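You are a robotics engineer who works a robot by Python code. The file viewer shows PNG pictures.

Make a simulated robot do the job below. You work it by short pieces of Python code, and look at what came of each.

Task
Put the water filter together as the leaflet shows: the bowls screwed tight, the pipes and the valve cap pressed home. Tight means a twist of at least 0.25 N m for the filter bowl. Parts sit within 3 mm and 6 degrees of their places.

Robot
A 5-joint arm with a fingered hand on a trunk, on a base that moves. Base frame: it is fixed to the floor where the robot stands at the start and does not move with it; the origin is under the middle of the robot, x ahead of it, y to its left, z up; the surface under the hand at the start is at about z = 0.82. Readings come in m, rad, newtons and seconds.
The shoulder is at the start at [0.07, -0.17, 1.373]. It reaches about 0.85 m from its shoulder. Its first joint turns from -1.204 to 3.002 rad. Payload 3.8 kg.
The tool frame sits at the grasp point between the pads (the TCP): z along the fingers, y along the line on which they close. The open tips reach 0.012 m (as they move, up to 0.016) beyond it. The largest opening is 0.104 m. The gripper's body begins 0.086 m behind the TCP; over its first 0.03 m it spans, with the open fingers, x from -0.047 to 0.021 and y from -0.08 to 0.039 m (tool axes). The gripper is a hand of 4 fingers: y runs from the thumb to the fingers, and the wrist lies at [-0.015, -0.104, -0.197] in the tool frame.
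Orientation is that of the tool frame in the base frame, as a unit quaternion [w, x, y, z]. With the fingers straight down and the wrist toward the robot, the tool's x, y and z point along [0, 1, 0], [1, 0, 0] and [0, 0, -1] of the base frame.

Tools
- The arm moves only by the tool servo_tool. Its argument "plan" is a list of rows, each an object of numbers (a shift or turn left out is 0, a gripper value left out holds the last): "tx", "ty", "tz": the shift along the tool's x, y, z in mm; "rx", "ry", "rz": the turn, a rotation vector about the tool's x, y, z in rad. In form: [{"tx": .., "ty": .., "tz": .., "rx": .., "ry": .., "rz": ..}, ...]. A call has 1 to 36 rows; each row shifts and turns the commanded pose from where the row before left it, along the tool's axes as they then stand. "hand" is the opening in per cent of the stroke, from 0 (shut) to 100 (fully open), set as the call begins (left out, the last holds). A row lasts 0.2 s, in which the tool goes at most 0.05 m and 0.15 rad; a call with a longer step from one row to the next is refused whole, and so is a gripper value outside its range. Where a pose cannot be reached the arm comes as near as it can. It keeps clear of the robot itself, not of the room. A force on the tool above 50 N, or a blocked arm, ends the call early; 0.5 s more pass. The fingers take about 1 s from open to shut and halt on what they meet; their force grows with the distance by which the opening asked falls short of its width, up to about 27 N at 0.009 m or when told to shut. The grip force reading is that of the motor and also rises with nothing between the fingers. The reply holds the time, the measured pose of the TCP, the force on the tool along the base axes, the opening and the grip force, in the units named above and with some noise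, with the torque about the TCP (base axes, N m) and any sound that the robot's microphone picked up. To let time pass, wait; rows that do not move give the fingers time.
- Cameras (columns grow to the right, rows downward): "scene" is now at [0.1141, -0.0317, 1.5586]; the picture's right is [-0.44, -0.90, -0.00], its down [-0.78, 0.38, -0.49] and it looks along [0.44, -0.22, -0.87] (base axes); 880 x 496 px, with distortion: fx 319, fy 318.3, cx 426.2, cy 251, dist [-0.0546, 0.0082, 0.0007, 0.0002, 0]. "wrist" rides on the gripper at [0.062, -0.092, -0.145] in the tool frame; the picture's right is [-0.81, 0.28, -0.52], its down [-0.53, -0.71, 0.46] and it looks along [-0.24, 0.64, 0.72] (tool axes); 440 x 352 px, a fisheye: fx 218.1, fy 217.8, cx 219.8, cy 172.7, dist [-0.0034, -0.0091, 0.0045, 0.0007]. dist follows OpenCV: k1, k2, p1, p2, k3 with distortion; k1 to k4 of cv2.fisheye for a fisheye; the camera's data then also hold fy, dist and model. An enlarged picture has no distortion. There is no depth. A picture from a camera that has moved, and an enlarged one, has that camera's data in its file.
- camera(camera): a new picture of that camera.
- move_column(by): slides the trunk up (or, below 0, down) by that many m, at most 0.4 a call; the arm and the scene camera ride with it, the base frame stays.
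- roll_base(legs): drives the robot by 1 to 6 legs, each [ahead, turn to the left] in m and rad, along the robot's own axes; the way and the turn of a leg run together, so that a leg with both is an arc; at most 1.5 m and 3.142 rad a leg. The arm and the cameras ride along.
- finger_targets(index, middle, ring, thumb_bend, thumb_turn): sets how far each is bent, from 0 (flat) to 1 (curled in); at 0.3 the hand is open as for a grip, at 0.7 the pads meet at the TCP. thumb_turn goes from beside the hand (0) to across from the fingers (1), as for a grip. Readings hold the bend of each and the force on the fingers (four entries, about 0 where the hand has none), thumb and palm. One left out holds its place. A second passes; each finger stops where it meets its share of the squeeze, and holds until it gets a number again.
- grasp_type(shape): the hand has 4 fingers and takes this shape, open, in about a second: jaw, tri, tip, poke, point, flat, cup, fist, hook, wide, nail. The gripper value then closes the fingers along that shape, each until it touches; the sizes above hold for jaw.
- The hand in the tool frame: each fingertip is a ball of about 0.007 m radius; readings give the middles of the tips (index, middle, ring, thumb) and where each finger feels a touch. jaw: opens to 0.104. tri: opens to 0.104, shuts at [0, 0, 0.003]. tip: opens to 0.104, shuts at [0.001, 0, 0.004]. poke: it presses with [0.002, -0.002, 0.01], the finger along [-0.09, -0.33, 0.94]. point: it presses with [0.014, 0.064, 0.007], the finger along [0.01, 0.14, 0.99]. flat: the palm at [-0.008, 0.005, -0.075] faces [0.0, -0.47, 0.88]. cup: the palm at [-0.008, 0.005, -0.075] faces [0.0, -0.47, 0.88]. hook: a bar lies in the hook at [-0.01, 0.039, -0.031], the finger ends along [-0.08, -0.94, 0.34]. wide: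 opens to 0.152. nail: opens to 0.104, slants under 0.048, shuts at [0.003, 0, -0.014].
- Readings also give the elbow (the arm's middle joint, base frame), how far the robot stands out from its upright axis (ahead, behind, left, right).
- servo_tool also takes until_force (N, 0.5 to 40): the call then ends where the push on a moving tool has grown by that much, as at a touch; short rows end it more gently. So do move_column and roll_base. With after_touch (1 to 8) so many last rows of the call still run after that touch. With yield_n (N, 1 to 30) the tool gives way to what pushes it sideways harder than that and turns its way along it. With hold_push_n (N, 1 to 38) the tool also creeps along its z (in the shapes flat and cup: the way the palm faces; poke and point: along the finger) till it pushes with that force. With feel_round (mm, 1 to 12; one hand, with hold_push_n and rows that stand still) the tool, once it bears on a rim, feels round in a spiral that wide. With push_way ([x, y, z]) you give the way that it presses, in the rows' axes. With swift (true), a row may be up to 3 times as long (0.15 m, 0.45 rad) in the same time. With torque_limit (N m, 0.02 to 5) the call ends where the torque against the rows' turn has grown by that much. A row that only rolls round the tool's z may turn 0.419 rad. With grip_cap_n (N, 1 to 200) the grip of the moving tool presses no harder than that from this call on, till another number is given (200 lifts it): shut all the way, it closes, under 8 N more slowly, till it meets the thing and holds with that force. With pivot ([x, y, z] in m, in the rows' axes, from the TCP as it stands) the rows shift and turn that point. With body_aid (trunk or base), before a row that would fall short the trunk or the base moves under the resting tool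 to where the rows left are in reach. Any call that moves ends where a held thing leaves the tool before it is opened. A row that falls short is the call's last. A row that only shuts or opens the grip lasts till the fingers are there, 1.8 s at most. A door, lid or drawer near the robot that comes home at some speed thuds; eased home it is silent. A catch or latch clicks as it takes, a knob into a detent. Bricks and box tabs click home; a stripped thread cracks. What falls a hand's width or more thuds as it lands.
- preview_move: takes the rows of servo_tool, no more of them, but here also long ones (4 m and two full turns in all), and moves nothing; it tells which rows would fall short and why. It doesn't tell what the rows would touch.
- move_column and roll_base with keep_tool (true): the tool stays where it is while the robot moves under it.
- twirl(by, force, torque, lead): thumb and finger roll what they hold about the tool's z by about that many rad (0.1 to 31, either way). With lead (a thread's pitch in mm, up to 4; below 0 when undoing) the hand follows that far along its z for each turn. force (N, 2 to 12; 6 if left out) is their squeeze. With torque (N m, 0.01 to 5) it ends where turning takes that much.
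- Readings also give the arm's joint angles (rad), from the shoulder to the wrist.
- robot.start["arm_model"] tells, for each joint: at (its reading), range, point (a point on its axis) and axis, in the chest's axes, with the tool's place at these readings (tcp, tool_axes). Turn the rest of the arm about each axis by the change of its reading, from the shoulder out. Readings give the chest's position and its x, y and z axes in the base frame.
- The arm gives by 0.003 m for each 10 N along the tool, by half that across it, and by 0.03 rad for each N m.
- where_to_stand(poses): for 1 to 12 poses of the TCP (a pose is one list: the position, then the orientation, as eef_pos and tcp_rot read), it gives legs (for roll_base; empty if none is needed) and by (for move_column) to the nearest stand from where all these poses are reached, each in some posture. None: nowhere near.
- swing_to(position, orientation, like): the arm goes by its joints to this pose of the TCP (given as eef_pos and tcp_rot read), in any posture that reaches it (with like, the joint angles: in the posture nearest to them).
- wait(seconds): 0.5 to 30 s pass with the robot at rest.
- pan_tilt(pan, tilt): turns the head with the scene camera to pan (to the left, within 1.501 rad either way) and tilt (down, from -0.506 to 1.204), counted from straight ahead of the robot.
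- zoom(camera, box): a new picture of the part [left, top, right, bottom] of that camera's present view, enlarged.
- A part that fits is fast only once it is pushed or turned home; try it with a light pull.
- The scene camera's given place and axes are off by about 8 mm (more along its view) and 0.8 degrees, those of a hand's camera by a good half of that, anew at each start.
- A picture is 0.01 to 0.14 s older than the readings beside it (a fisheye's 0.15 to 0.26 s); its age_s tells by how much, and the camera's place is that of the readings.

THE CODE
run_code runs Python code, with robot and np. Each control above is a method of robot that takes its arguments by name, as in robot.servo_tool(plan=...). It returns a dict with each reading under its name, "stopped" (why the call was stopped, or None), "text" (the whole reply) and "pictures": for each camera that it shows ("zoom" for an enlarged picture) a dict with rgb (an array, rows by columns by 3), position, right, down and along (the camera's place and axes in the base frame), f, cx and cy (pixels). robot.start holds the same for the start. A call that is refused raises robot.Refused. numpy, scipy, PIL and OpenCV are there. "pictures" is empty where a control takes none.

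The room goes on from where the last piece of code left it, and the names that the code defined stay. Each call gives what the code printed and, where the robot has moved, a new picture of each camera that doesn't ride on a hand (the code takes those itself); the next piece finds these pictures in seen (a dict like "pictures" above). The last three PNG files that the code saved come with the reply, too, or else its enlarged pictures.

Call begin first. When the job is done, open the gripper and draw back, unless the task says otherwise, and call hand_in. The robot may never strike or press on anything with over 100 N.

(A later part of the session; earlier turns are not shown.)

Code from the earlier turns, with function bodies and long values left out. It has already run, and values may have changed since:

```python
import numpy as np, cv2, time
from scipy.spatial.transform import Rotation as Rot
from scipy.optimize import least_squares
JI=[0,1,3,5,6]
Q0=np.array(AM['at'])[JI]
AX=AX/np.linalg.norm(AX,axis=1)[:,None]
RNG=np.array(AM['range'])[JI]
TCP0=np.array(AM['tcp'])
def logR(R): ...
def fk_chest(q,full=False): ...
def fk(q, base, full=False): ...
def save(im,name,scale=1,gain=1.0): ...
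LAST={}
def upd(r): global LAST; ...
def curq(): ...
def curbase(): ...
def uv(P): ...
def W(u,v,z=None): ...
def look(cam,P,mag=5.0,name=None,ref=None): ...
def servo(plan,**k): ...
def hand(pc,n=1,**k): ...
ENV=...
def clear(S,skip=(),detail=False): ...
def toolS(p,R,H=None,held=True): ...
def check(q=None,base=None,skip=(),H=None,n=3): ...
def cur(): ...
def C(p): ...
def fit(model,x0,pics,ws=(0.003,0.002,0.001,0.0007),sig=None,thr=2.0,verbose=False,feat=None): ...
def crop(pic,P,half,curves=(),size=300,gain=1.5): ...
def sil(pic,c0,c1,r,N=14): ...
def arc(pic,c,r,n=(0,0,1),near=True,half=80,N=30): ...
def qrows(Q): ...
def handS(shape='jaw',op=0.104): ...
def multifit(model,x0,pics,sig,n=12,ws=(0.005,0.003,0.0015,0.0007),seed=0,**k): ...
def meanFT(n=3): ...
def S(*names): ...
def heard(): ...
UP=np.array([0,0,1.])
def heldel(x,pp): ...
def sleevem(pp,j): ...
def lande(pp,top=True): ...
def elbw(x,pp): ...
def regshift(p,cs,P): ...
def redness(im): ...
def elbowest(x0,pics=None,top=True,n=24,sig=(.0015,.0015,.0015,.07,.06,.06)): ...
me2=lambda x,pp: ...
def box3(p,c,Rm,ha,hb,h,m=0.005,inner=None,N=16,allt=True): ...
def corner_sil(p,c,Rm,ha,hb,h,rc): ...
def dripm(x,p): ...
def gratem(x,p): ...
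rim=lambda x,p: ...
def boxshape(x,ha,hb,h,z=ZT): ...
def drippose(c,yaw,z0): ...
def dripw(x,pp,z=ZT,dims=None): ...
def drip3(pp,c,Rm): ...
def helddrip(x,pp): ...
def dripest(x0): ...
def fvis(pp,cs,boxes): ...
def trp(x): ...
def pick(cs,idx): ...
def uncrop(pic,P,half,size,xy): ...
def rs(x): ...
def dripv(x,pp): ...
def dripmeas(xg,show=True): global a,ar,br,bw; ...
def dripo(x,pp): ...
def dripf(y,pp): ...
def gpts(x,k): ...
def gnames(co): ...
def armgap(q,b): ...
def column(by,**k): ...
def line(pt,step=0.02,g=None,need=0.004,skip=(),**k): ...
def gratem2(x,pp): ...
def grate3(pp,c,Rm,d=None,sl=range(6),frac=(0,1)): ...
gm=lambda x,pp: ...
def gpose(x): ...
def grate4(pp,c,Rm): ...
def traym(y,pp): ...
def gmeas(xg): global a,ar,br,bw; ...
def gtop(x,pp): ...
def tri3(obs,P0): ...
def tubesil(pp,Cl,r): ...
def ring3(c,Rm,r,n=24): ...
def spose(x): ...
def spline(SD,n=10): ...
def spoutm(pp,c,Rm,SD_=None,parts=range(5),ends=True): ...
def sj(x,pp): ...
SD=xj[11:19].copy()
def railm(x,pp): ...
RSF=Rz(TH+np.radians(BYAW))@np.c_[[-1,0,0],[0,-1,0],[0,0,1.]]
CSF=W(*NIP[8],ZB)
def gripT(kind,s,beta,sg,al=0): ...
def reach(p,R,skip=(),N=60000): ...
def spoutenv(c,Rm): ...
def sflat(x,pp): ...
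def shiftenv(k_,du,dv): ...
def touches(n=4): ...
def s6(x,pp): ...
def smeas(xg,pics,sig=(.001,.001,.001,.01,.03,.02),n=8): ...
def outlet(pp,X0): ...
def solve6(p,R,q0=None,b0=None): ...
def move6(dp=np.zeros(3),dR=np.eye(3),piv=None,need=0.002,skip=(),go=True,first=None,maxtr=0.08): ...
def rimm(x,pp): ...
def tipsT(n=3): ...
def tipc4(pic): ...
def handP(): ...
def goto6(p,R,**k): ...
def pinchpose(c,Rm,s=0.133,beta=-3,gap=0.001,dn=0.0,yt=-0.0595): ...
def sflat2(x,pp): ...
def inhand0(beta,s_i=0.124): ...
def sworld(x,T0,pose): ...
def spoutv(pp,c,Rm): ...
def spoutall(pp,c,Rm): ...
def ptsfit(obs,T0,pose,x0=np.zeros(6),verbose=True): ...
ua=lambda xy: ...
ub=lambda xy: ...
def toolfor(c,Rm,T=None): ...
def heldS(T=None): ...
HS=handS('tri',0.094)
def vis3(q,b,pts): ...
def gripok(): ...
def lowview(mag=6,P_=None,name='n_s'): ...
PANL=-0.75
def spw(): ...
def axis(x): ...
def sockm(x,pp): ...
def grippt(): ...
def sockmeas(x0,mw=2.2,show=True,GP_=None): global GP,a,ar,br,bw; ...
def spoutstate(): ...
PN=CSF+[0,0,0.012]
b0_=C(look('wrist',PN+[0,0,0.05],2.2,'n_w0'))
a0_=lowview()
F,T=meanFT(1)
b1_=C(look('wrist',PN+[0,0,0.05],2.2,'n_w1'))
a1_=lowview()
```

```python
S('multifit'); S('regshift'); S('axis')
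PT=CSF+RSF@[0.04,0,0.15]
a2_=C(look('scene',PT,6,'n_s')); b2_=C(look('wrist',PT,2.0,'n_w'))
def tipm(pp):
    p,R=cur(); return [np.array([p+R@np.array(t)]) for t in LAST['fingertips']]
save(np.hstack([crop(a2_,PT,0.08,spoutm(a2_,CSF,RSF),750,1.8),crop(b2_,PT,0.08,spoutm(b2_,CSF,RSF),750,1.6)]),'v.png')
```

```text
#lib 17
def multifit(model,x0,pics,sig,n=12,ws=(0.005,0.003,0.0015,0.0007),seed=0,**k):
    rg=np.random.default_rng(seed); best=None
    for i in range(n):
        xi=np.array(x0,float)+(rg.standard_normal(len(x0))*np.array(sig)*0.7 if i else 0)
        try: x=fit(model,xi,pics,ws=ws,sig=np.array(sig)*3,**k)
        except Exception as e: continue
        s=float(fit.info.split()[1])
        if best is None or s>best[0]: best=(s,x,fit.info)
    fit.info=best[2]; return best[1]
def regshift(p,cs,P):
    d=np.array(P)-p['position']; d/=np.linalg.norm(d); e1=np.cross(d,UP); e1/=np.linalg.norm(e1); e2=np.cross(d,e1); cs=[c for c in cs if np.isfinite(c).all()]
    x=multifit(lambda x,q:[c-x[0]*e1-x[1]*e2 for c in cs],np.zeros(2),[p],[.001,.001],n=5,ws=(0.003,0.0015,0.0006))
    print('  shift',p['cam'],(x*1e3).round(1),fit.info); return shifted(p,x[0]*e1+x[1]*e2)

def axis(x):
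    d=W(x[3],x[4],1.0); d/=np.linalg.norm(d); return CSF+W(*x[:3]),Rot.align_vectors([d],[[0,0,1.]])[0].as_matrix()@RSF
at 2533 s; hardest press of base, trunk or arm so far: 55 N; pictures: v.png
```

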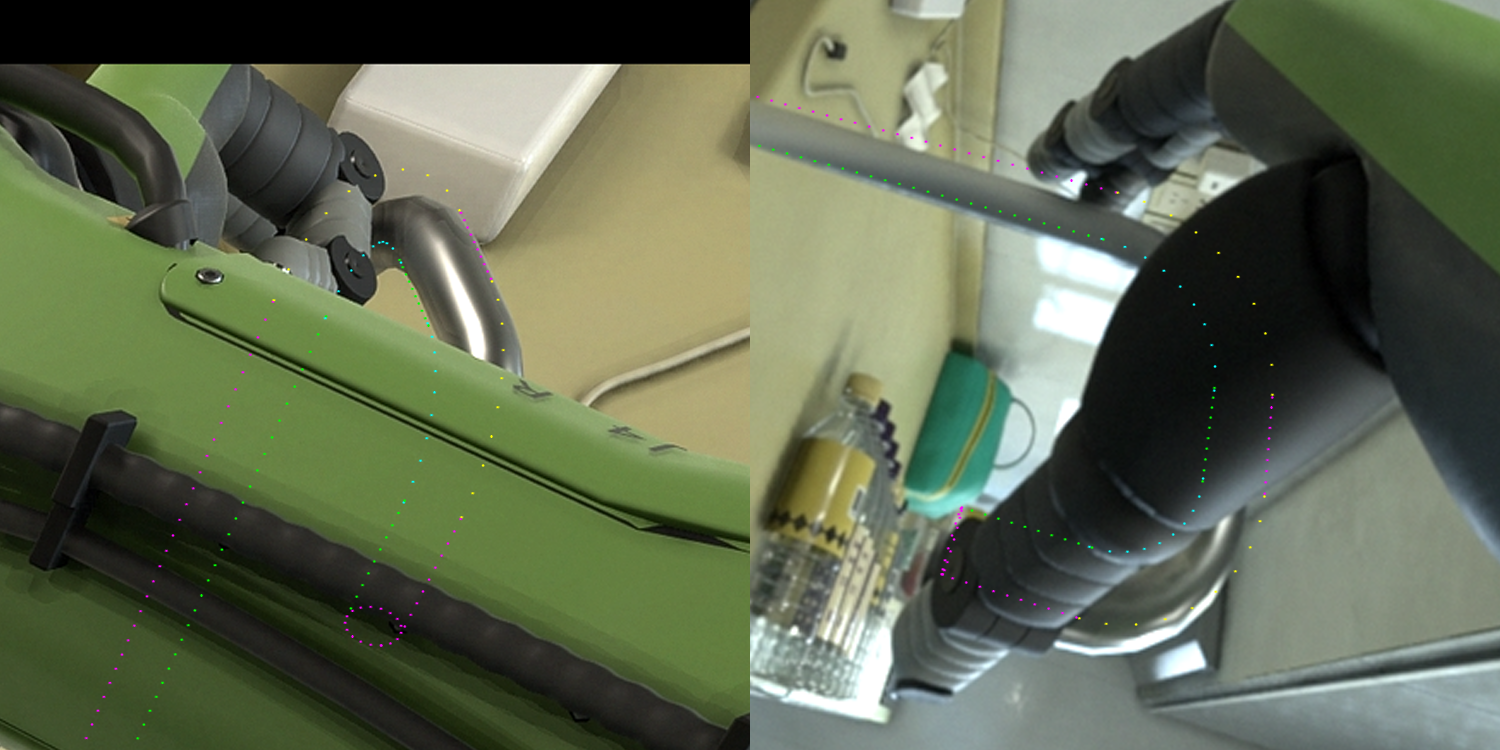

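```python
def sp3(x):
    d=W(x[0],x[1],1.0); d/=np.linalg.norm(d); Rl=Rot.align_vectors([d],[[0,0,1.]])[0].as_matrix()
    return CSF+W(x[3],x[4],0),Rl@Rot.from_rotvec([0,0,x[2]]).as_matrix()@RSF
def m_low(x,pp):
    c,Rm=sp3(np.r_[x[0],x[1],0,x[2],x[3]])
    if pp['cam']=='wrist': return spoutm(pp,c,Rm,parts=[0],ends=False)
    return sil(pp,c+Rm[:,2]*0.002,c+Rm[:,2]*0.017,SD[1],14)+[arc(pp,c,SD[1],near=True,half=80,N=30)]
for pr in ((a0_,b0_),(a1_,b1_)):
    x=multifit(m_low,np.array([-0.03,0,0,0]),list(pr),[.02,.02,.0007,.0007],n=12,ws=(0.003,0.0015,0.0006)); print(np.degrees(x[:2]).round(2),(x[2:]*1e3).round(2),fit.info)
```

```text
[ 4.79 -5.7 ] [0.64 0.18] inl 0.72 med 0.22mm
[ 3.07 -7.81] [ 0.77 -0.12] inl 0.75 med 0.21mm
at 2533 s; hardest press of base, trunk or arm so far: 55 N; pictures: none, as the robot has not moved
```

```python
for i in range(3):
    column(0.003,until_force=4); print(LAST['stopped'],uv(cur()[0]).round(4),LAST['finger forces'][:5],LAST.get('touch'))
servo([{}]*8,hand=0,grip_cap_n=4); print(LAST['stopped'],LAST['opening']); touches(2); spoutstate()
```

```text
Traceback (most recent call last):
  File "code384", line 2, in <module>
    column(0.003,until_force=4); print(LAST['stopped'],uv(cur()[0]).round(4),LAST['finger forces'][:5],LAST.get('touch'))
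    ~~~~~~^^^^^^^^^^^^^^^^^^^^^
  File "code305", line 5, in column
    b0=curbase(); b1=b0.copy(); b1[3]+=by; g0=armgap(curq(),b0); g1=armgap(curq(),b1)
                                              ~~~~~~^^^^^^^^^^^
  File "code305", line 3, in armgap
    def armgap(q,b): return clear(armS(q,b)[0],(),1)[0]
                                  ~~~~^^^^^
ValueError: matmul: Input operand 1 does not have enough dimensions (has 0, gufunc core with signature (n?,k),(k,m?)->(n?,m?) requires 1)
at 2533 s; hardest press of base, trunk or arm so far: 55 N; pictures: none, as the robot has not moved
```

```python
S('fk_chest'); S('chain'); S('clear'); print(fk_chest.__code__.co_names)
for n in fk_chest.__code__.co_names:
    if n in globals(): print(n,np.shape(globals()[n]) if not callable(globals()[n]) and n!='np' else '')
```

```text
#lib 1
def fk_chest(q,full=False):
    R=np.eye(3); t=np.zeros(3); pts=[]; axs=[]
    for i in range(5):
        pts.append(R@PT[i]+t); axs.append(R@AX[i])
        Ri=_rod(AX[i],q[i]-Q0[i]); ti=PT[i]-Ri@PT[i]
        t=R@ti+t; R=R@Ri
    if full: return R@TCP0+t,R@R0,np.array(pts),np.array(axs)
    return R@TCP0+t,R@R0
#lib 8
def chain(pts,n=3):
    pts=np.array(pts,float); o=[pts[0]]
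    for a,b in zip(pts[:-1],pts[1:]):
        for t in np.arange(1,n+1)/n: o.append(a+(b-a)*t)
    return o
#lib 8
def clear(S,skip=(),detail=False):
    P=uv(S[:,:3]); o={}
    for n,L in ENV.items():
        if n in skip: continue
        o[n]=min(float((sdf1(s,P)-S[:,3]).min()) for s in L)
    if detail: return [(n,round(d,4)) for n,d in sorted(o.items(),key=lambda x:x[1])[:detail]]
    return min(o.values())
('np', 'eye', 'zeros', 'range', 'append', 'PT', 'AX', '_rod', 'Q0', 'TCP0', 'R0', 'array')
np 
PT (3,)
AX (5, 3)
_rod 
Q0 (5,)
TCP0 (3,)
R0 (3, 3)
at 2533 s; hardest press of base, trunk or arm so far: 55 N; pictures: none, as the robot has not moved
```

```python
am=robot.start['arm_model']; print(am); print(JI,Q0,AX,TCP0)
```

```text
{'at': [0.60877, 0.00628, 0.0, 1.9354, 0.0, -1.89839, 0.0], 'range': [[-1.15192, 2.96706], [-0.40143, 2.56563], [0.0, 0.0], [0.03491, 2.51327], [0.0, 0.0], [-2.00713, 2.00713], [-3.00197, 3.00197]], 'point': [[0.0699, -0.1002, 0.0001], [0.0699, -0.1694, 0.0001], [0.1282, -0.17, -0.0835], [0.2884, -0.1715, -0.2615], [0.3639, -0.1715, -0.2032], [0.4723, -0.1711, -0.0438], [0.5054, -0.1714, -0.0877]], 'axis': [[0.0, -1.0, 0.0001], [-0.8203, -0.0001, -0.5719], [0.0, 0.0, 0.0], [-0.0036, -1.0, 0.0052], [0.0, 0.0, 0.0], [-0.0036, -1.0, 0.0052], [0.6019, -0.0063, -0.7985]], 'slides': [False, False, False, False, False, False, False], 'tcp': [0.5769, -0.1575, -0.2411], 'tool_axes': [[0.0035, 1.0, -0.0053], [1.0, -0.0035, 0.0001], [0.0001, -0.0053, -1.0]]}
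[0, 1, 3, 5, 6] [ 0.6088  0.0063  1.9354 -1.8984  0.    ] [[ 0.     -1.      0.0001]
 [-0.8203 -0.0001 -0.5719]
 [-0.0036 -1.      0.0052]
 [-0.0036 -1.      0.0052]
 [ 0.6019 -0.0063 -0.7985]] [ 0.5769 -0.1575 -0.2411]
at 2533 s; hardest press of base, trunk or arm so far: 55 N; pictures: none, as the robot has not moved
```

```python
PTOP=PT.copy(); PT=np.array(am['point'])[JI]
p,R=cur(); pf,Rf=fk(curq(),curbase()); print((p-pf)*1e3, logR(R@Rf.T)); print(check(skip=('spout',),H=HS))
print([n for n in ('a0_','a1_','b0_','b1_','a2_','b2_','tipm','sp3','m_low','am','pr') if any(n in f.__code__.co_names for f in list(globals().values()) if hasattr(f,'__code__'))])
```

```text
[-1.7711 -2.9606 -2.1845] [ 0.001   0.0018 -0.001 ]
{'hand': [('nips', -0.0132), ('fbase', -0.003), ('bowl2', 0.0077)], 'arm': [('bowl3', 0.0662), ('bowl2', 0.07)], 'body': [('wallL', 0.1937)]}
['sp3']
at 2533 s; hardest press of base, trunk or arm so far: 55 N; pictures: none, as the robot has not moved
```

```python
for i in range(3):
    column(0.003,until_force=4); print(LAST['stopped'],uv(cur()[0]).round(4),LAST['finger forces'][:5],LAST.get('touch'))
servo([{}]*8,hand=0,grip_cap_n=4); print(LAST['stopped'],LAST['opening']); touches(2); spoutstate()
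```

```text
None [ 0.4498 -0.4814  0.9901] [0.0, 0.0, 0.0, 0.0, 0.1] None
None [ 0.4489 -0.4813  0.9935] [0.0, 0.0, 0.0, 0.1, 0.0] None
None [ 0.45   -0.4805  0.996 ] [0.1, 0.0, 0.0, 0.1, 0.0] None
None 0.0265
touch [[9.5, 33.4, 1.6], [-5.8, 28.8, -4.2], [nan, nan, nan], [nan, nan, nan]] ff [0.7 0.9 0.1 0.1 0. ] op 0.0265
tips [[8.2, 37.7, 3.3], [-9.6, 29.1, 3.7], [-25.2, -5.5, -62.9], [-0.1, 0.0, 1.1]]
Traceback (most recent call last):
  File "code389", line 3, in <module>
    servo([{}]*8,hand=0,grip_cap_n=4); print(LAST['stopped'],LAST['opening']); touches(2); spoutstate()
                                                                                           ~~~~~~~~~~^^
  File "code374", line 2, in spoutstate
    G=grippt(); g=uv(G[0]-CSF); e1=uv(G[1]-G[0]); F,T=meanFT(1)
  File "code370", line 4, in grippt
    upd(robot.wait(seconds=0.5)); p,R=cur(); t_=LAST['touch']; P_.append([p+R@(np.array(t_[0])-[0,0.006,0]),p+R@(np.array(t_[3])+[0,0.006,0])])
                                                                                                                 ~~~~~~~~~~~~~~~^~~~~~~~~~~~
TypeError: unsupported operand type(s) for +: 'NoneType' and 'float'
at 2545 s; hardest press of base, trunk or arm so far: 55 N; pictures: scene
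```

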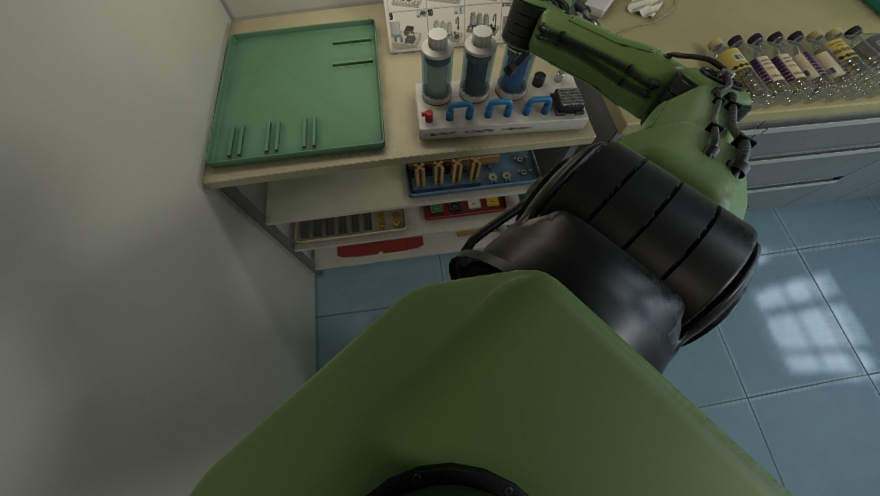

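```python
F,T=meanFT(1); print(uv(F),T,heard())
a2_=C(look('scene',PTOP,4,'n_s')); b2_=C(look('wrist',PN+[0,0,0.09],1.3,'n_w')); a3_=lowview()
save(np.hstack([crop(a2_,PTOP,0.12,spoutm(a2_,CSF,RSF),700,1.8),crop(b2_,PN+[0,0,0.09],0.14,spoutm(b2_,CSF,RSF),700,1.6),crop(a3_,PN,0.04,spoutm(a3_,CSF,RSF),700,1.6)]),'v.png')
```

```text
[ 1.5177 -0.8789  0.4   ] [ 0.01 -0.01 -0.01] []
at 2549 s; hardest press of base, trunk or arm so far: 55 N; pictures: scene
```

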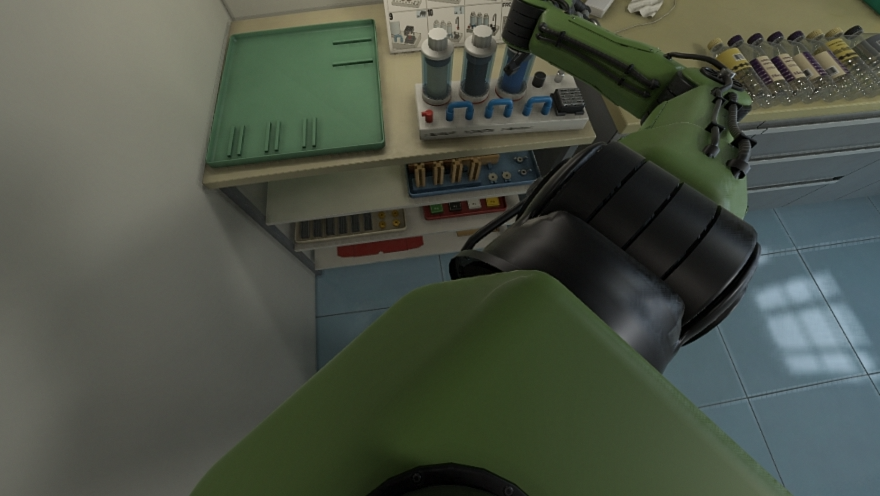

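View /tmp/v.png

```text
The path /tmp/v.png does not exist. Please provide a valid path.
```

```python
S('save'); import os; print(os.getcwd())
save(np.hstack([crop(a2_,PTOP,0.12,spoutm(a2_,CSF,RSF),600,1.8),crop(b2_,PN+[0,0,0.09],0.14,spoutm(b2_,CSF,RSF),600,1.6),crop(a3_,PN,0.04,spoutm(a3_,CSF,RSF),600,1.6)]),'v.png')
```

```text
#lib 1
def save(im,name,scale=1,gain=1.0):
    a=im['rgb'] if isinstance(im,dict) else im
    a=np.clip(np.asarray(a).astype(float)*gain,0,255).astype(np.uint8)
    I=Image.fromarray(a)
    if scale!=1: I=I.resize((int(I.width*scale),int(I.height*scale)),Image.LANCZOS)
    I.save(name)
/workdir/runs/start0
at 2549 s; hardest press of base, trunk or arm so far: 55 N; pictures: v.png
```

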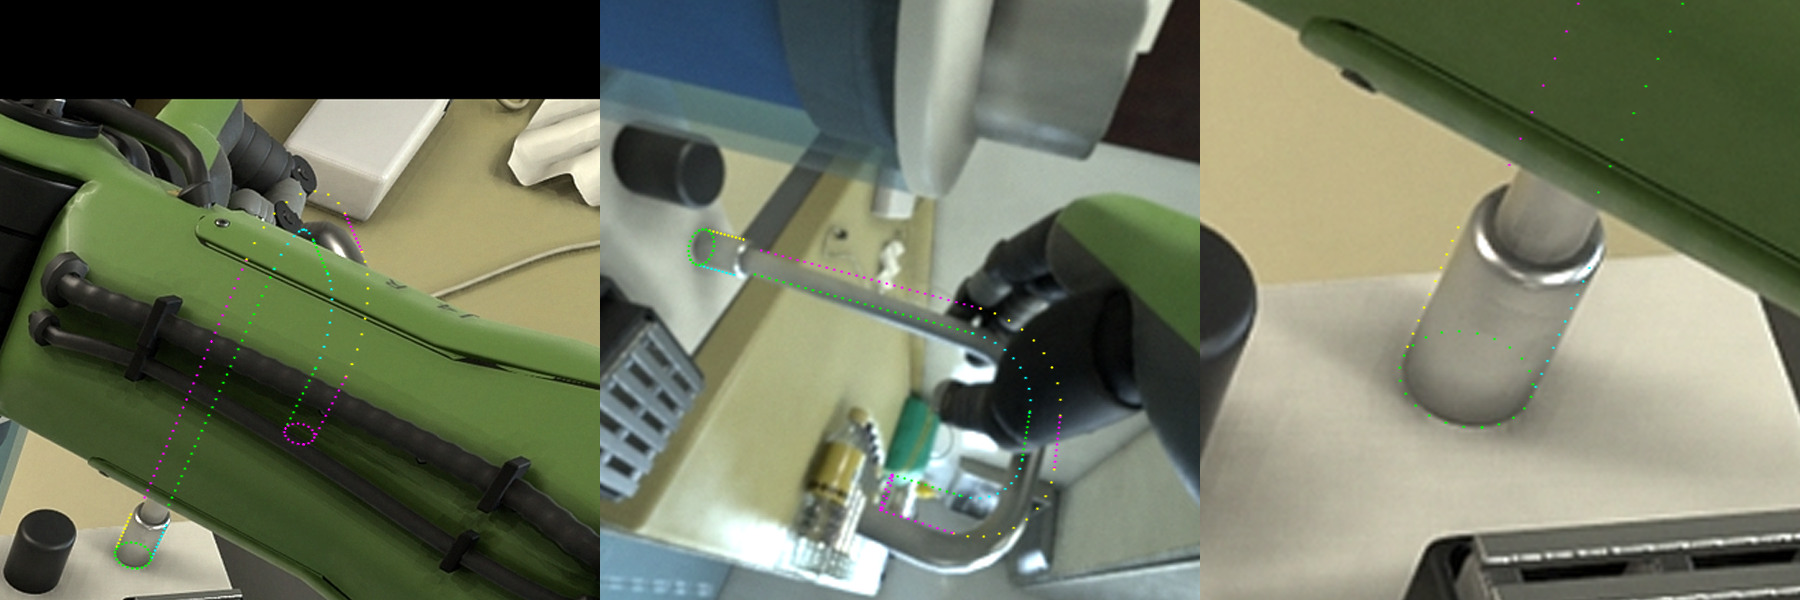

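```python
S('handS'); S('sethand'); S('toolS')
HELD=np.zeros((0,4))
p,R=cur(); print(uv(R.T).round(3))
for op in (0.012,0.04,0.1):
    H_=handS('tri',op)
    for du in (0,0.02,0.04):
        for dz in (0,0.006):
            print(op,du,dz,clear(toolS(p+W(du,0,dz),R,H_),('spout',),2))
print(ENV['bowl2'])
```

```text
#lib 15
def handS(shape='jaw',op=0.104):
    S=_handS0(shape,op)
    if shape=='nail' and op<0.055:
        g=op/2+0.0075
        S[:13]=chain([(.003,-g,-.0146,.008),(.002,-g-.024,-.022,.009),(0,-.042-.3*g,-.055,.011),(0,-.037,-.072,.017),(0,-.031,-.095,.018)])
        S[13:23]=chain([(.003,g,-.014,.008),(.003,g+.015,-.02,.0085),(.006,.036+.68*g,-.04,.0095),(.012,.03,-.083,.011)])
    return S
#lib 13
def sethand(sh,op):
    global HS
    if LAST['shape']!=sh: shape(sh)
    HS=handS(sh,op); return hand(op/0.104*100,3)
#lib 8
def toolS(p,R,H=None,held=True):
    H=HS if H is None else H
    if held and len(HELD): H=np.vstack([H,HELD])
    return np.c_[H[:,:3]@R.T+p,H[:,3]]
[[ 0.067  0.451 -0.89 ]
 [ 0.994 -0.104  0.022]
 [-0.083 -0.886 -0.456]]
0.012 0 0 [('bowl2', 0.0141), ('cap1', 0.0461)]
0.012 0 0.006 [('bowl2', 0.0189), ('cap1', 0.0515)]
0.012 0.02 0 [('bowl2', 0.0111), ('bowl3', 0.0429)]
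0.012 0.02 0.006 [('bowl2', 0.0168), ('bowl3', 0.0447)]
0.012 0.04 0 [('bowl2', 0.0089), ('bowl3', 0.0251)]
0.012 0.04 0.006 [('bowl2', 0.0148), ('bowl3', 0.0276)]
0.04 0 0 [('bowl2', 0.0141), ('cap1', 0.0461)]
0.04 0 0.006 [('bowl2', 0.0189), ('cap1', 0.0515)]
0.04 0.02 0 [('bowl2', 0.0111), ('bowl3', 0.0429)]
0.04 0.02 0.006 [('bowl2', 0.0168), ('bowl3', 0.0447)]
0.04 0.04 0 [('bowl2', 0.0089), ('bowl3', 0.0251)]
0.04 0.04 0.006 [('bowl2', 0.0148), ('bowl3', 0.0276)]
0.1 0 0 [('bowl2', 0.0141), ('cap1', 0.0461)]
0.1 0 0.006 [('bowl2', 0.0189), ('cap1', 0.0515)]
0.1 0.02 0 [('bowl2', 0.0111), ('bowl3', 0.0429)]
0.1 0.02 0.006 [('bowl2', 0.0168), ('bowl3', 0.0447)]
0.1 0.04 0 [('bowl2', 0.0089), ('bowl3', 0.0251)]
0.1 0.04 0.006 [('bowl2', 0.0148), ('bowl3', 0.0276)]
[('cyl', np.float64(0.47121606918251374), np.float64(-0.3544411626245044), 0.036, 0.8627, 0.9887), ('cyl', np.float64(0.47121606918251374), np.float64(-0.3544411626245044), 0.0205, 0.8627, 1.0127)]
at 2549 s; hardest press of base, trunk or arm so far: 55 N; pictures: none, as the robot has not moved
```

```python
HS=handS('tri',0.04)
q_,dt_=move6(W(0.012,0,0.001),skip=('spout',),go=False)
q_,dt_=move6(W(0.039,0,0.001),skip=('spout',),go=False)
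print(curq())
```

```text
move6 dq [ 0.075  0.    -0.026  0.    -0.07 ] trunk -0.0195 res 0.0 [('bowl2', 0.0145)] [('bowl3', 0.0648)]
move6 dq [ 0.354  0.017 -0.078 -0.045 -0.333] trunk -0.1109 res 0.0 [('bowl2', 0.0119)] [('bowl3', 0.0488)]
[-0.079  1.213  1.587 -1.576  0.398]
at 2549 s; hardest press of base, trunk or arm so far: 55 N; pictures: none, as the robot has not moved
```

```python
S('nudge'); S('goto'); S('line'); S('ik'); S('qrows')
def solve5(p,R,q0=None,b0=None,wr=(1,1,1)):
    q0=curq() if q0 is None else q0; b0=curbase() if b0 is None else b0
    def f(x):
        P_,R_=fk(x,b0); return np.r_[(P_-p)*1000,uv(logR(R_@R.T))*np.array(wr),(x-q0)*0.001]
    s=least_squares(f,q0,bounds=(RNG[:,0]+0.02,RNG[:,1]-0.02)); return s.x,s.fun[:6]
pf,Rf=fk(curq(),curbase())
for du in (0.012,0.027,0.039):
    q_,res=solve5(pf+W(du,0,0),Rf); print(du,(q_-curq()).round(3),res[:3].round(2),np.degrees(res[3:]).round(1),check(q_,None,('spout',),n=2))
```

```text
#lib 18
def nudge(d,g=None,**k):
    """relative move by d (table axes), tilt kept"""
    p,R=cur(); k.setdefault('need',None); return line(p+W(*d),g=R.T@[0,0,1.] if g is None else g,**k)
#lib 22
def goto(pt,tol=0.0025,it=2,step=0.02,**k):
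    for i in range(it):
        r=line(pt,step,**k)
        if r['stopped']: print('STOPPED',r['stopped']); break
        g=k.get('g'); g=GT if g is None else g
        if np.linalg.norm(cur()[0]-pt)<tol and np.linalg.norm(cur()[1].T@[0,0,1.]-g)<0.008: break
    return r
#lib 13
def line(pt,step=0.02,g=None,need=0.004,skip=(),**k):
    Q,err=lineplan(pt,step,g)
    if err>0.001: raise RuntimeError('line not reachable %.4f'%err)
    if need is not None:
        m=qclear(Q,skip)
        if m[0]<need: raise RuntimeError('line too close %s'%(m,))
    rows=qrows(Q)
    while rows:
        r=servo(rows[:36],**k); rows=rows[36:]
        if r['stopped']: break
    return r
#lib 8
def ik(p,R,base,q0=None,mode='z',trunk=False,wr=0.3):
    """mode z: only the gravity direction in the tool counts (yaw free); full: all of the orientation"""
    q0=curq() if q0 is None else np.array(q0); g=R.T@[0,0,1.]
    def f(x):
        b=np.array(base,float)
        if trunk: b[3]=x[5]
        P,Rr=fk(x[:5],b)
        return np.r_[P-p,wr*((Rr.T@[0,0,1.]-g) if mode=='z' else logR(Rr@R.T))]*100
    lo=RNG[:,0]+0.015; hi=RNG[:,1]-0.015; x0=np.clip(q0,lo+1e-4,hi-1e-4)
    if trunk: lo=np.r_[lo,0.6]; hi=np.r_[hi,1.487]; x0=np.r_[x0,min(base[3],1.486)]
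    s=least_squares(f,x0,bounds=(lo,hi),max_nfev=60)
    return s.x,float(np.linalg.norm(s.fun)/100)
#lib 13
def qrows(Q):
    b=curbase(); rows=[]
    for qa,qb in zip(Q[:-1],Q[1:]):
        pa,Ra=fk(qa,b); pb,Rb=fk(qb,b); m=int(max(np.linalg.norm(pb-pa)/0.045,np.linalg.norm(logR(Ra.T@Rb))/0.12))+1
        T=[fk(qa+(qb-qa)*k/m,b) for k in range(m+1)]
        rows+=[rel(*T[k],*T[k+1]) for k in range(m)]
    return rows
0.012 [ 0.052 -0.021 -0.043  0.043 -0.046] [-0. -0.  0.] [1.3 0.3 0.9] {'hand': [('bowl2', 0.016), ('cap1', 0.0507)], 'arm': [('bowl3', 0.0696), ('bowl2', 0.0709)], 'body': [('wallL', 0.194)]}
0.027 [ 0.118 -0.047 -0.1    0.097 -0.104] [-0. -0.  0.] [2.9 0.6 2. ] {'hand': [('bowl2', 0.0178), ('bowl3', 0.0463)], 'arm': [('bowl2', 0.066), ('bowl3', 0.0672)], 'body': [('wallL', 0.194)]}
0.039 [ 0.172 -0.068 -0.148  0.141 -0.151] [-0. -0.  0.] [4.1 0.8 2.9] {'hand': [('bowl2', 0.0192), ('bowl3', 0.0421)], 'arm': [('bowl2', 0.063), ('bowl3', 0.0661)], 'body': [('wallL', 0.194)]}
at 2549 s; hardest press of base, trunk or arm so far: 55 N; pictures: none, as the robot has not moved
```

```python
def move5(d,need=0.004,skip=('spout',),step=0.004,wr=(1,1,1),dR=np.eye(3),**k):
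    q0=curq(); b0=curbase(); pf,Rf=fk(q0,b0); n=int(np.ceil(max(np.linalg.norm(d)/step,1))); Q=[q0]
    for i in range(1,n+1):
        q,res=solve5(pf+W(*d)*i/n,Rot.from_rotvec(logR(dR)*i/n).as_matrix()@Rf,Q[-1],b0,wr); Q.append(q)
        c=check(q,b0,skip,n=1)
        if np.abs(res[:3]).max()>0.5 or c['hand'][0][1]<need or c['arm'][0][1]<0.015: raise RuntimeError('move5 refused %s %s'%(res,c))
    r=servo(qrows(Q)+[{}],**k)
    if r['stopped']: print('STOPPED',r['stopped'])
    return r
def st():
    print('tcp',uv(cur()[0]).round(4),'op',LAST['opening'],'F',uv(LAST['force']).round(1) if 'force' in LAST else None,LAST['finger forces'][:5],LAST.get('touch'),heard())
move5([0.012,0,0],until_force=4); st()
hand(0.04/0.104*100,4); st()
move5([0.015,0,0],until_force=3); st(); touches(1)
a2_=C(look('scene',PTOP,4,'n_s')); b2_=C(look('wrist',PN+[0,0,0.09],1.3,'n_w'))
save(np.hstack([crop(a2_,PTOP,0.12,spoutm(a2_,CSF,RSF),750,1.8),crop(b2_,PN+[0,0,0.09],0.14,spoutm(b2_,CSF,RSF),750,1.6)]),'v2.png')
```

```text
tcp [ 0.461  -0.4816  0.9964] op 0.0151 F None [0.0, 0.7, 0.1, 0.0, 0.1] [None, [-0.0061, 0.0183, -0.0013], None, None] []
tcp [ 0.461  -0.4816  0.9965] op 0.0383 F None [1.1, 0.0, 0.0, 0.1, 0.0] [[0.0109, 0.0208, 0.004], None, None, None] []
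tcp [ 0.4767 -0.4801  0.9953] op 0.0396 F None [0.0, 0.1, 0.0, 0.1, 0.0] None []
touch None ff [0. 0. 0. 0. 0.] op 0.0396
tips [[9.3, 27.1, 3.3], [-9.0, 27.0, 4.0], [-25.1, -6.4, -55.8], [0.4, -27.4, 2.5]]
at 2557 s; hardest press of base, trunk or arm so far: 55 N; pictures: scene, v2.png
```

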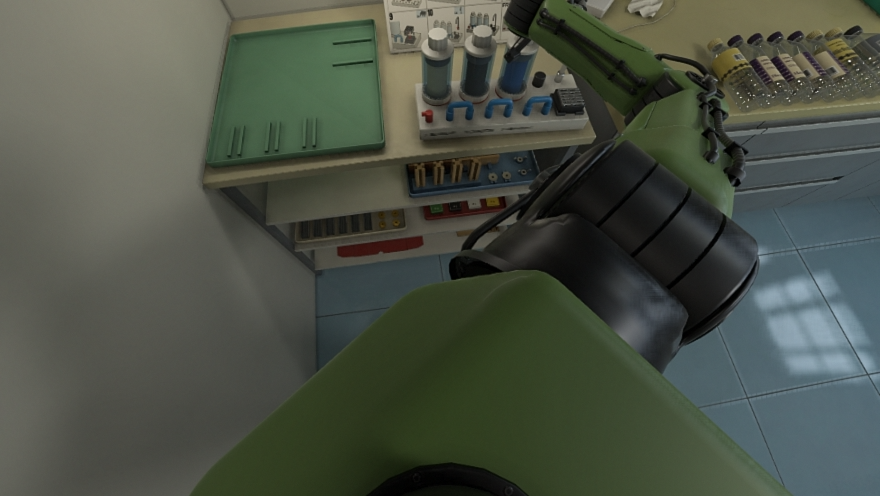

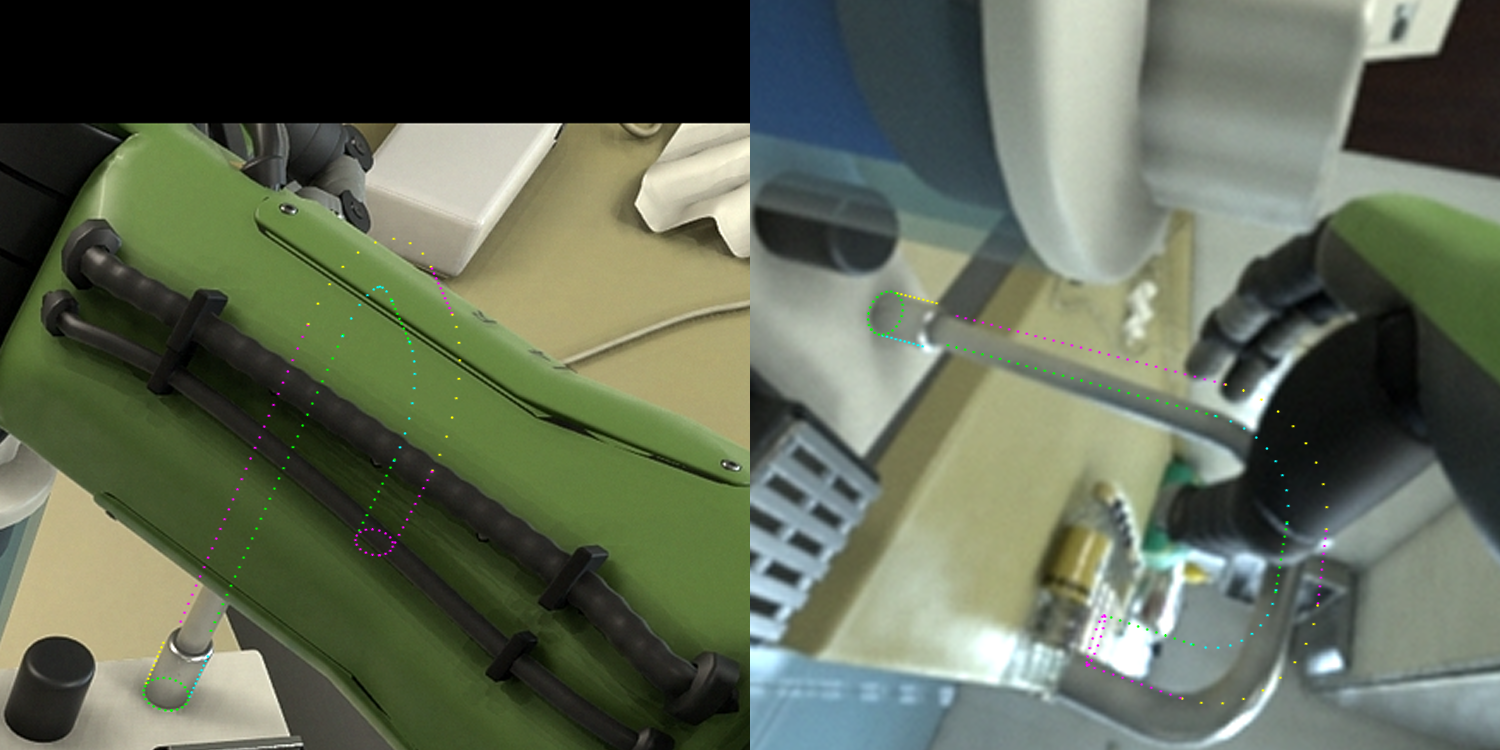

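```python
bw1=C(look('wrist',PN+[0,0,0.04],2.2,'n_w')); bw2=C(look('wrist',CSF+RSF@[0.07,0,0.13],2.2,'n_w2')); a3_=lowview()
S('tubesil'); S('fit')
def m_all(x,pp):
    c,Rm=sp3(x)
    if pp['cam']=='wrist':
        c=c+W(0.8,0.6,0)*x[5]+UP*x[6]
        return spoutm(pp,c,Rm,parts=[0,2,3,4],ends=False)+sil(pp,c,c+Rm[:,2]*0.001,SD[1],2)[:0]+[ring3(c+Rm@[SD[4],0,SD[6]],Rm,SD[0],18)]
    return sil(pp,c+Rm[:,2]*0.002,c+Rm[:,2]*0.019,SD[1],14)+sil(pp,c+Rm[:,2]*0.027,c+Rm[:,2]*0.042,SD[0],10)+[arc(pp,c,SD[1],near=True,half=80,N=30)]
x=multifit(m_all,np.array([-0.09,0,0,0,0,0,0]),[a3_,bw1,bw2],[.02,.02,.08,.0005,.0005,.001,.001],n=16,ws=(0.004,0.002,0.001)); print(np.degrees(x[:3]).round(2),(x[3:]*1e3).round(2),fit.info)
save(np.hstack([crop(bw1,PN+[0,0,0.06],0.08,m_all(x,bw1),600,1.6),crop(bw2,CSF+RSF@[0.07,0,0.14],0.07,m_all(x,bw2),600,1.6),crop(a3_,PN+[0,0,0.015],0.04,m_all(x,a3_),600,1.6)]),'v.png')
```

```text
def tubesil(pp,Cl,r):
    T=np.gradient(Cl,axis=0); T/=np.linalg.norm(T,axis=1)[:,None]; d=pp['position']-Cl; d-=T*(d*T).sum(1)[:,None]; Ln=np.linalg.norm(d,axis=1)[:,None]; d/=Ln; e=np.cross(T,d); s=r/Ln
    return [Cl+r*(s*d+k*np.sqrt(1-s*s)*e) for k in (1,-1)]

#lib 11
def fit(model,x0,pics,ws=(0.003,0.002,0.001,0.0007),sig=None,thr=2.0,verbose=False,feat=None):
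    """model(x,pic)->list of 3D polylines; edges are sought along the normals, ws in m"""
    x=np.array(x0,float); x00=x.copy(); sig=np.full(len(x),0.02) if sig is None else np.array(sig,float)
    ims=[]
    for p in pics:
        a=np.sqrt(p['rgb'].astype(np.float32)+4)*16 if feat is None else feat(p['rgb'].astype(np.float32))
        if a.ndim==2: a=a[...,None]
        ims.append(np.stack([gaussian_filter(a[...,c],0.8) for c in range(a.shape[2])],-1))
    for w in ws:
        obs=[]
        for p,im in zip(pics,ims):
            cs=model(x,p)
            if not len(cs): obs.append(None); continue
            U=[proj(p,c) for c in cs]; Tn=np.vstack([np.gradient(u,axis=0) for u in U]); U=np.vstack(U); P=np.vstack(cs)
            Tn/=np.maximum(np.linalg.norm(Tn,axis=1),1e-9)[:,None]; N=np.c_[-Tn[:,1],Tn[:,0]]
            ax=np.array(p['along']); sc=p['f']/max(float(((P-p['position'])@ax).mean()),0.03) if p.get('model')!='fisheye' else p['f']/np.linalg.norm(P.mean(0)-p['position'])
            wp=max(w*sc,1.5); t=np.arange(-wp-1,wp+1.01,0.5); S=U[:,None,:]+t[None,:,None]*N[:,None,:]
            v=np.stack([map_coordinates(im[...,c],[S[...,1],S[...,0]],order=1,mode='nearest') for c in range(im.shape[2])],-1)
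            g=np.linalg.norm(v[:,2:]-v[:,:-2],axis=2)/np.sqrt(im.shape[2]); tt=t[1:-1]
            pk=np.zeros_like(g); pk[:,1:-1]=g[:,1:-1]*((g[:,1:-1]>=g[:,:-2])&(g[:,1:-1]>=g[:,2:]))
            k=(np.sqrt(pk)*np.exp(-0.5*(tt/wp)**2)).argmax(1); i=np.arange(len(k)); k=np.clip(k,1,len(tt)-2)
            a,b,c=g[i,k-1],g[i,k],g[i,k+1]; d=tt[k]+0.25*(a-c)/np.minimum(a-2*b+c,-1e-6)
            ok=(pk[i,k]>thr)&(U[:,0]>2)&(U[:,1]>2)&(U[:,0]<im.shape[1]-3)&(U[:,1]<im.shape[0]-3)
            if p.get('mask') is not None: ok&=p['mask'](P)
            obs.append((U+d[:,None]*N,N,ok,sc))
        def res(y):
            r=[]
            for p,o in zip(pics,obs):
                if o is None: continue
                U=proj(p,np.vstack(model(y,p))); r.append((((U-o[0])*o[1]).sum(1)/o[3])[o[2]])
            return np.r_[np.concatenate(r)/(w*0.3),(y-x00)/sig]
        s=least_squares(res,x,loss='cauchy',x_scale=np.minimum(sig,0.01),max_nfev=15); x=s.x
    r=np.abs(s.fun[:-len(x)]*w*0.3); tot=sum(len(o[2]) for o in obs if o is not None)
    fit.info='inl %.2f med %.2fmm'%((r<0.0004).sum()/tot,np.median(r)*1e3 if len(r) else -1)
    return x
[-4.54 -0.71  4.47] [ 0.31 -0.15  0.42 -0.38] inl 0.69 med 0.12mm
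at 2557 s; hardest press of base, trunk or arm so far: 55 N; pictures: v.png
```

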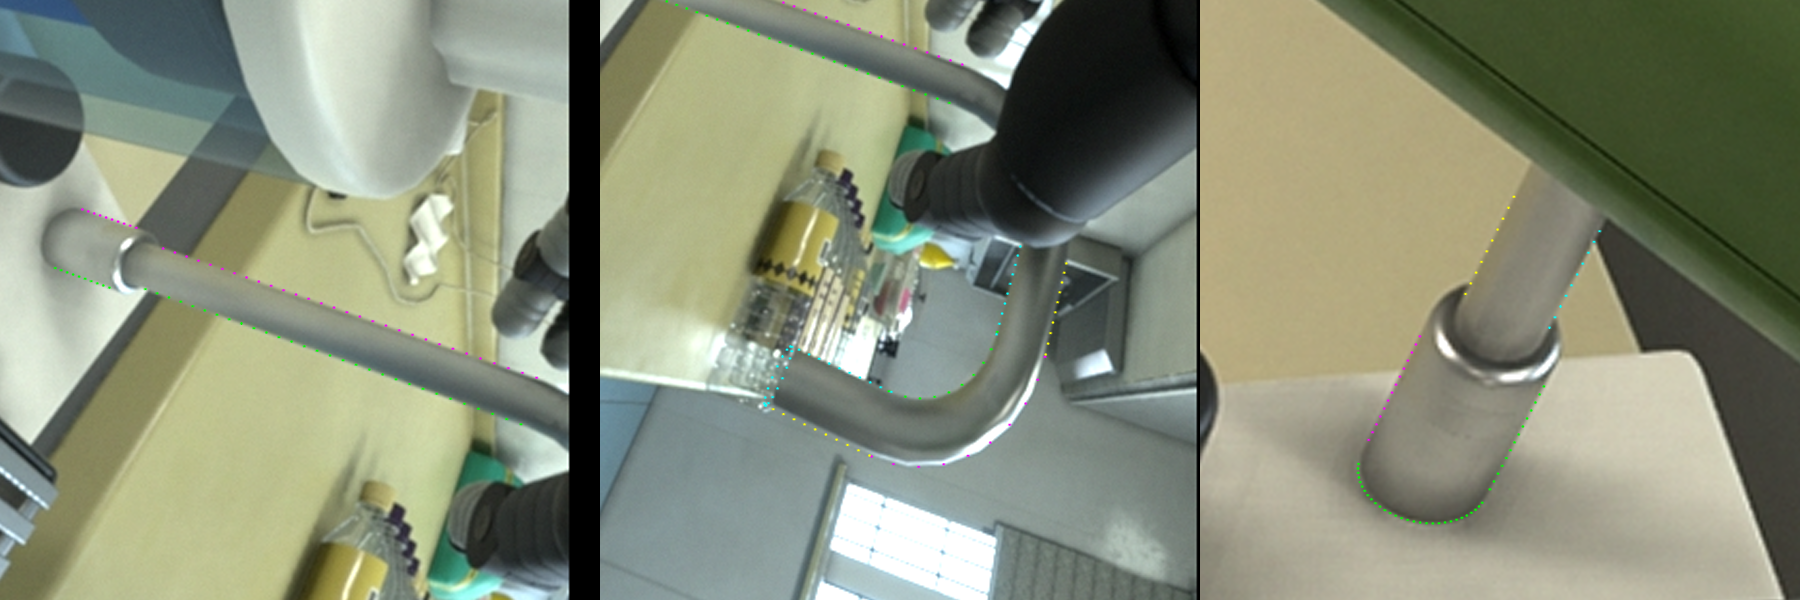

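```python
xs0=x.copy(); c,Rm=sp3(xs0); p,R=cur(); s_=0.134; tube=c+Rm[:,2]*s_
tgt=tube+R[:,2]*0.003; print(uv(tgt-p))
move5(uv(tgt-p),until_force=3); st()
servo([{}]*6,hand=0,grip_cap_n=4); st(); touches(2); F,T=meanFT(1); print(uv(F))
```

```text
[ 0.0034 -0.0041 -0.0042]
tcp [ 0.4803 -0.4855  0.9926] op 0.0396 F None [0.1, 0.0, 0.1, 0.0, 0.1] None []
tcp [ 0.4803 -0.4854  0.9927] op 0.0042 F None [4.0, 0.2, 0.0, 0.0, 3.6] [[0.0109, 0.0046, 0.003], None, None, [0.0011, -0.0074, -0.0005]] []
touch [[11.2, 4.8, 2.4], [nan, nan, nan], [nan, nan, nan], [1.0, -6.7, -0.8]] ff [4.  0.2 0.  0.1 3.6] op 0.0042
tips [[10.8, 10.3, 4.8], [-8.7, 5.2, 2.2], [-25.1, -5.9, -61.8], [0.2, -12.0, 2.9]]
[0.2741 0.0993 0.02  ]
at 2562 s; hardest press of base, trunk or arm so far: 55 N; pictures: scene
```

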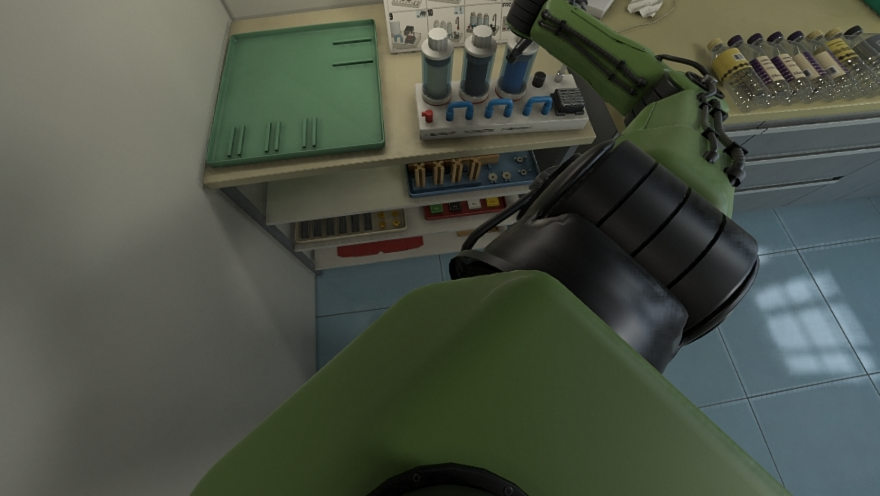

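```python
def gstate(n=2):
    P_=[];F_=[]
    for i in range(n):
        upd(robot.wait(seconds=0.5)); p,R=cur(); t_=LAST['touch']; F_.append(LAST['mean force'])
        P_.append(np.mean([p+R@(np.array(t_[0])-[0,0.0057,0]),p+R@(np.array(t_[3])+[0,0.0057,0])],0))
    g=uv(np.mean(P_,0)-CSF); F=uv(np.mean(F_,0))
    print('grip off',(g*1e3).round(1),'lean',np.degrees(g[:2]/g[2]).round(1),'F',F.round(1),LAST['finger forces'][:5],[None if t is None else (np.array(t)*1e3).round(1).tolist() for t in LAST['touch']],heard()); return g,F
g,F=gstate()
move5([-g[0],-g[1],0.0004],until_force=3); g,F=gstate()
def spfit(x0,show=True):
    global bw1,bw2,a3_
    bw1=C(look('wrist',PN+[0,0,0.04],2.2,'n_w')); bw2=C(look('wrist',CSF+RSF@[0.07,0,0.13],2.2,'n_w2')); a3_=lowview()
    x=multifit(m_all,x0,[a3_,bw1,bw2],[.015,.015,.08,.0005,.0005,.001,.001],n=16,ws=(0.004,0.002,0.001)); print('lean u,v,yaw',np.degrees(x[:3]).round(2),(x[3:]*1e3).round(2),fit.info)
    if show: save(np.hstack([crop(bw1,PN+[0,0,0.06],0.08,m_all(x,bw1),600,1.6),crop(bw2,CSF+RSF@[0.07,0,0.14],0.07,m_all(x,bw2),600,1.6),crop(a3_,PN+[0,0,0.015],0.04,m_all(x,a3_),600,1.6)]),'v.png')
    return x
xs1=spfit(np.r_[0,0,xs0[2],np.zeros(4)])
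```

```text
grip off [-11.1  -3.1 128.7] lean [-4.9 -1.4] F [ 0.3 -0.   0.3] [4.0, 0.1, 0.1, 0.0, 3.6] [[10.7, 4.6, 2.5], None, None, [0.1, -7.2, -0.9]] []
grip off [ -0.8   0.5 127.3] lean [-0.3  0.2] F [ 0.1 -0.2  0.4] [3.3, 0.1, 0.0, 0.0, 3.3] [[9.5, 3.9, 3.1], None, None, [2.1, -6.2, -1.4]] []
lean u,v,yaw [0.36 1.26 9.93] [-0.3  -0.06  0.07  0.47] inl 0.66 med 0.14mm
at 2565 s; hardest press of base, trunk or arm so far: 55 N; pictures: scene, v.png
```

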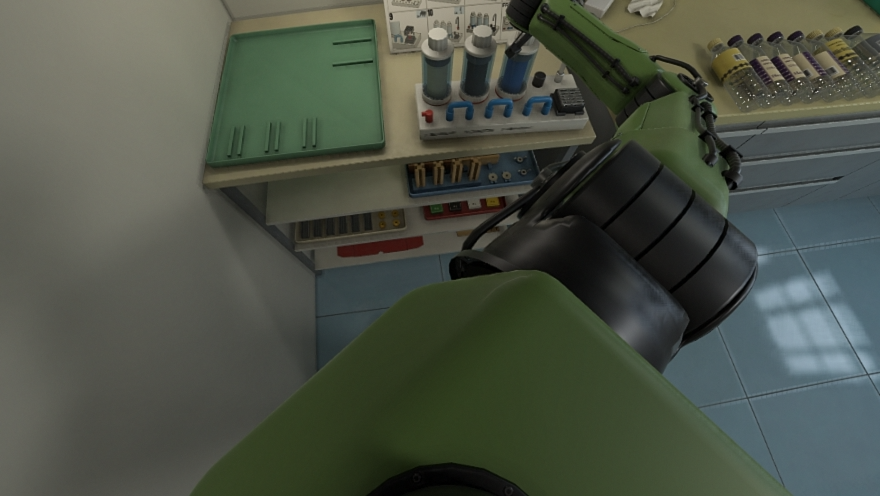

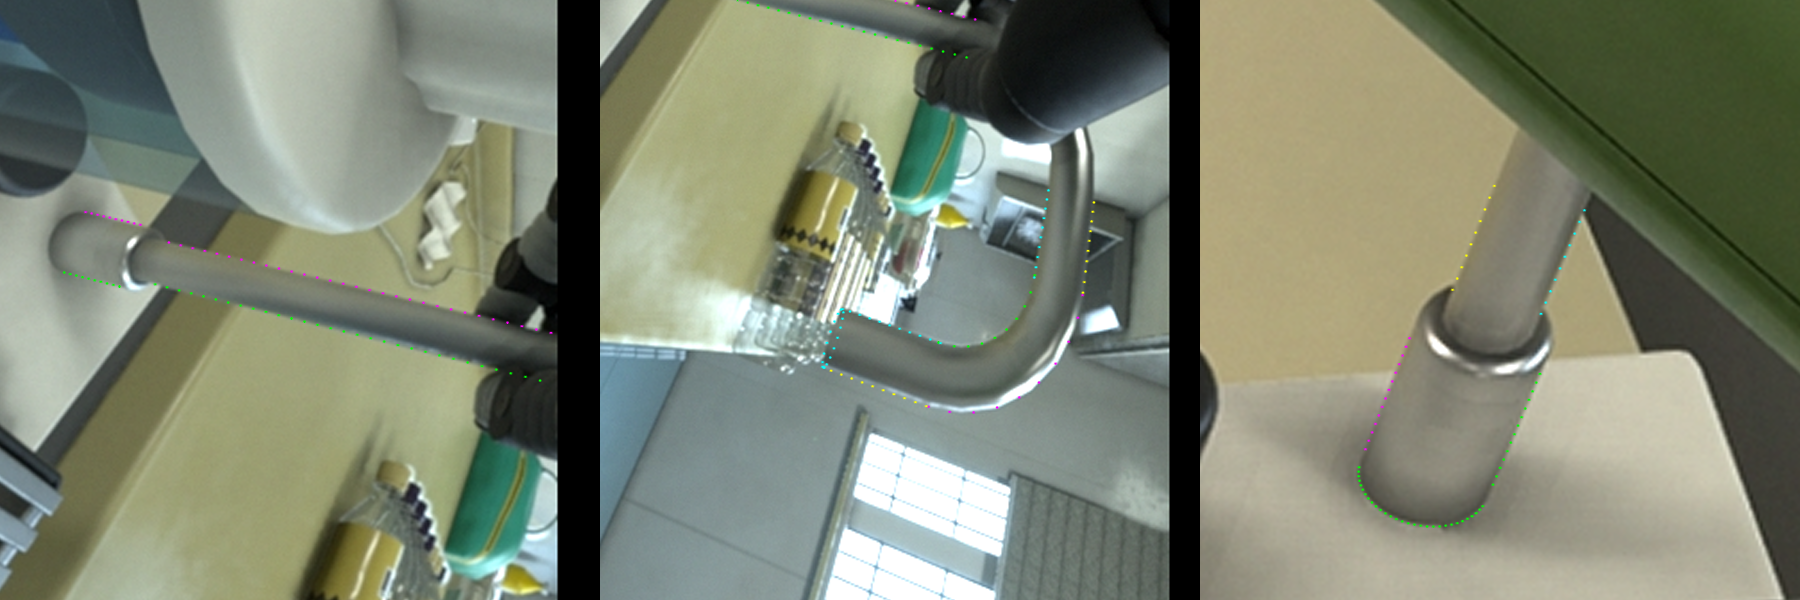

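```python
QG=curq().copy(); BG=curbase().copy(); PG,RG=cur()
hand(0.04/0.104*100,5); st()
xs2=spfit(np.r_[-0.08,0,xs1[2],np.zeros(4)],show=False); Wcal=[bw1,bw2]
ENV['spout']=spoutenv(*sp3(xs2))
zT=uv(cur()[1][:,2]); move5(-zT*0.04,until_force=3); st(); print(check(n=2))
move5([0,0,0.10],skip=(),step=0.01,until_force=4); st(); print(check(n=2),curq())
upd(robot.pan_tilt(pan=PANL,tilt=1.0))
a2_=C(look('scene',CSF+RSF@[0.04,0,0.1],5,'n_s')); b2_=C(look('wrist',CSF+RSF@[0.04,0,0.12],2.0,'n_w'))
c,Rm=sp3(xs2)
save(np.hstack([crop(a2_,CSF+RSF@[0.04,0,0.1],0.12,spoutm(a2_,c,Rm),750,1.8),crop(b2_,CSF+RSF@[0.04,0,0.12],0.12,spoutm(b2_,c,Rm),750,1.6)]),'v.png')
```

```text
tcp [ 0.4907 -0.4819  0.9912] op 0.0398 F None [0.0, 0.0, 0.1, 0.0, 0.0] None []
lean u,v,yaw [-4.93 -0.51 12.9 ] [ 0.23 -0.2   0.29  1.03] inl 0.69 med 0.12mm
tcp [ 0.4928 -0.4465  1.0139] op 0.0398 F None [0.0, 0.0, 0.0, 0.1, 0.0] None []
{'hand': [('spout', 0.0209), ('bowl2', 0.0263)], 'arm': [('bowl3', 0.0815), ('bowl2', 0.0919)], 'body': [('wallL', 0.194)]}
tcp [ 0.4924 -0.4483  1.1125] op 0.0398 F None [0.0, 0.0, 0.0, 0.0, 0.1] None []
{'hand': [('spout', 0.0765), ('bowl2', 0.1146)], 'arm': [('bowl3', 0.1671), ('bowl2', 0.1677)], 'body': [('wallL', 0.1939)]} [ 0.396  1.157  1.538 -1.676 -0.026]
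at 2575 s; hardest press of base, trunk or arm so far: 55 N; pictures: scene, v.png
```

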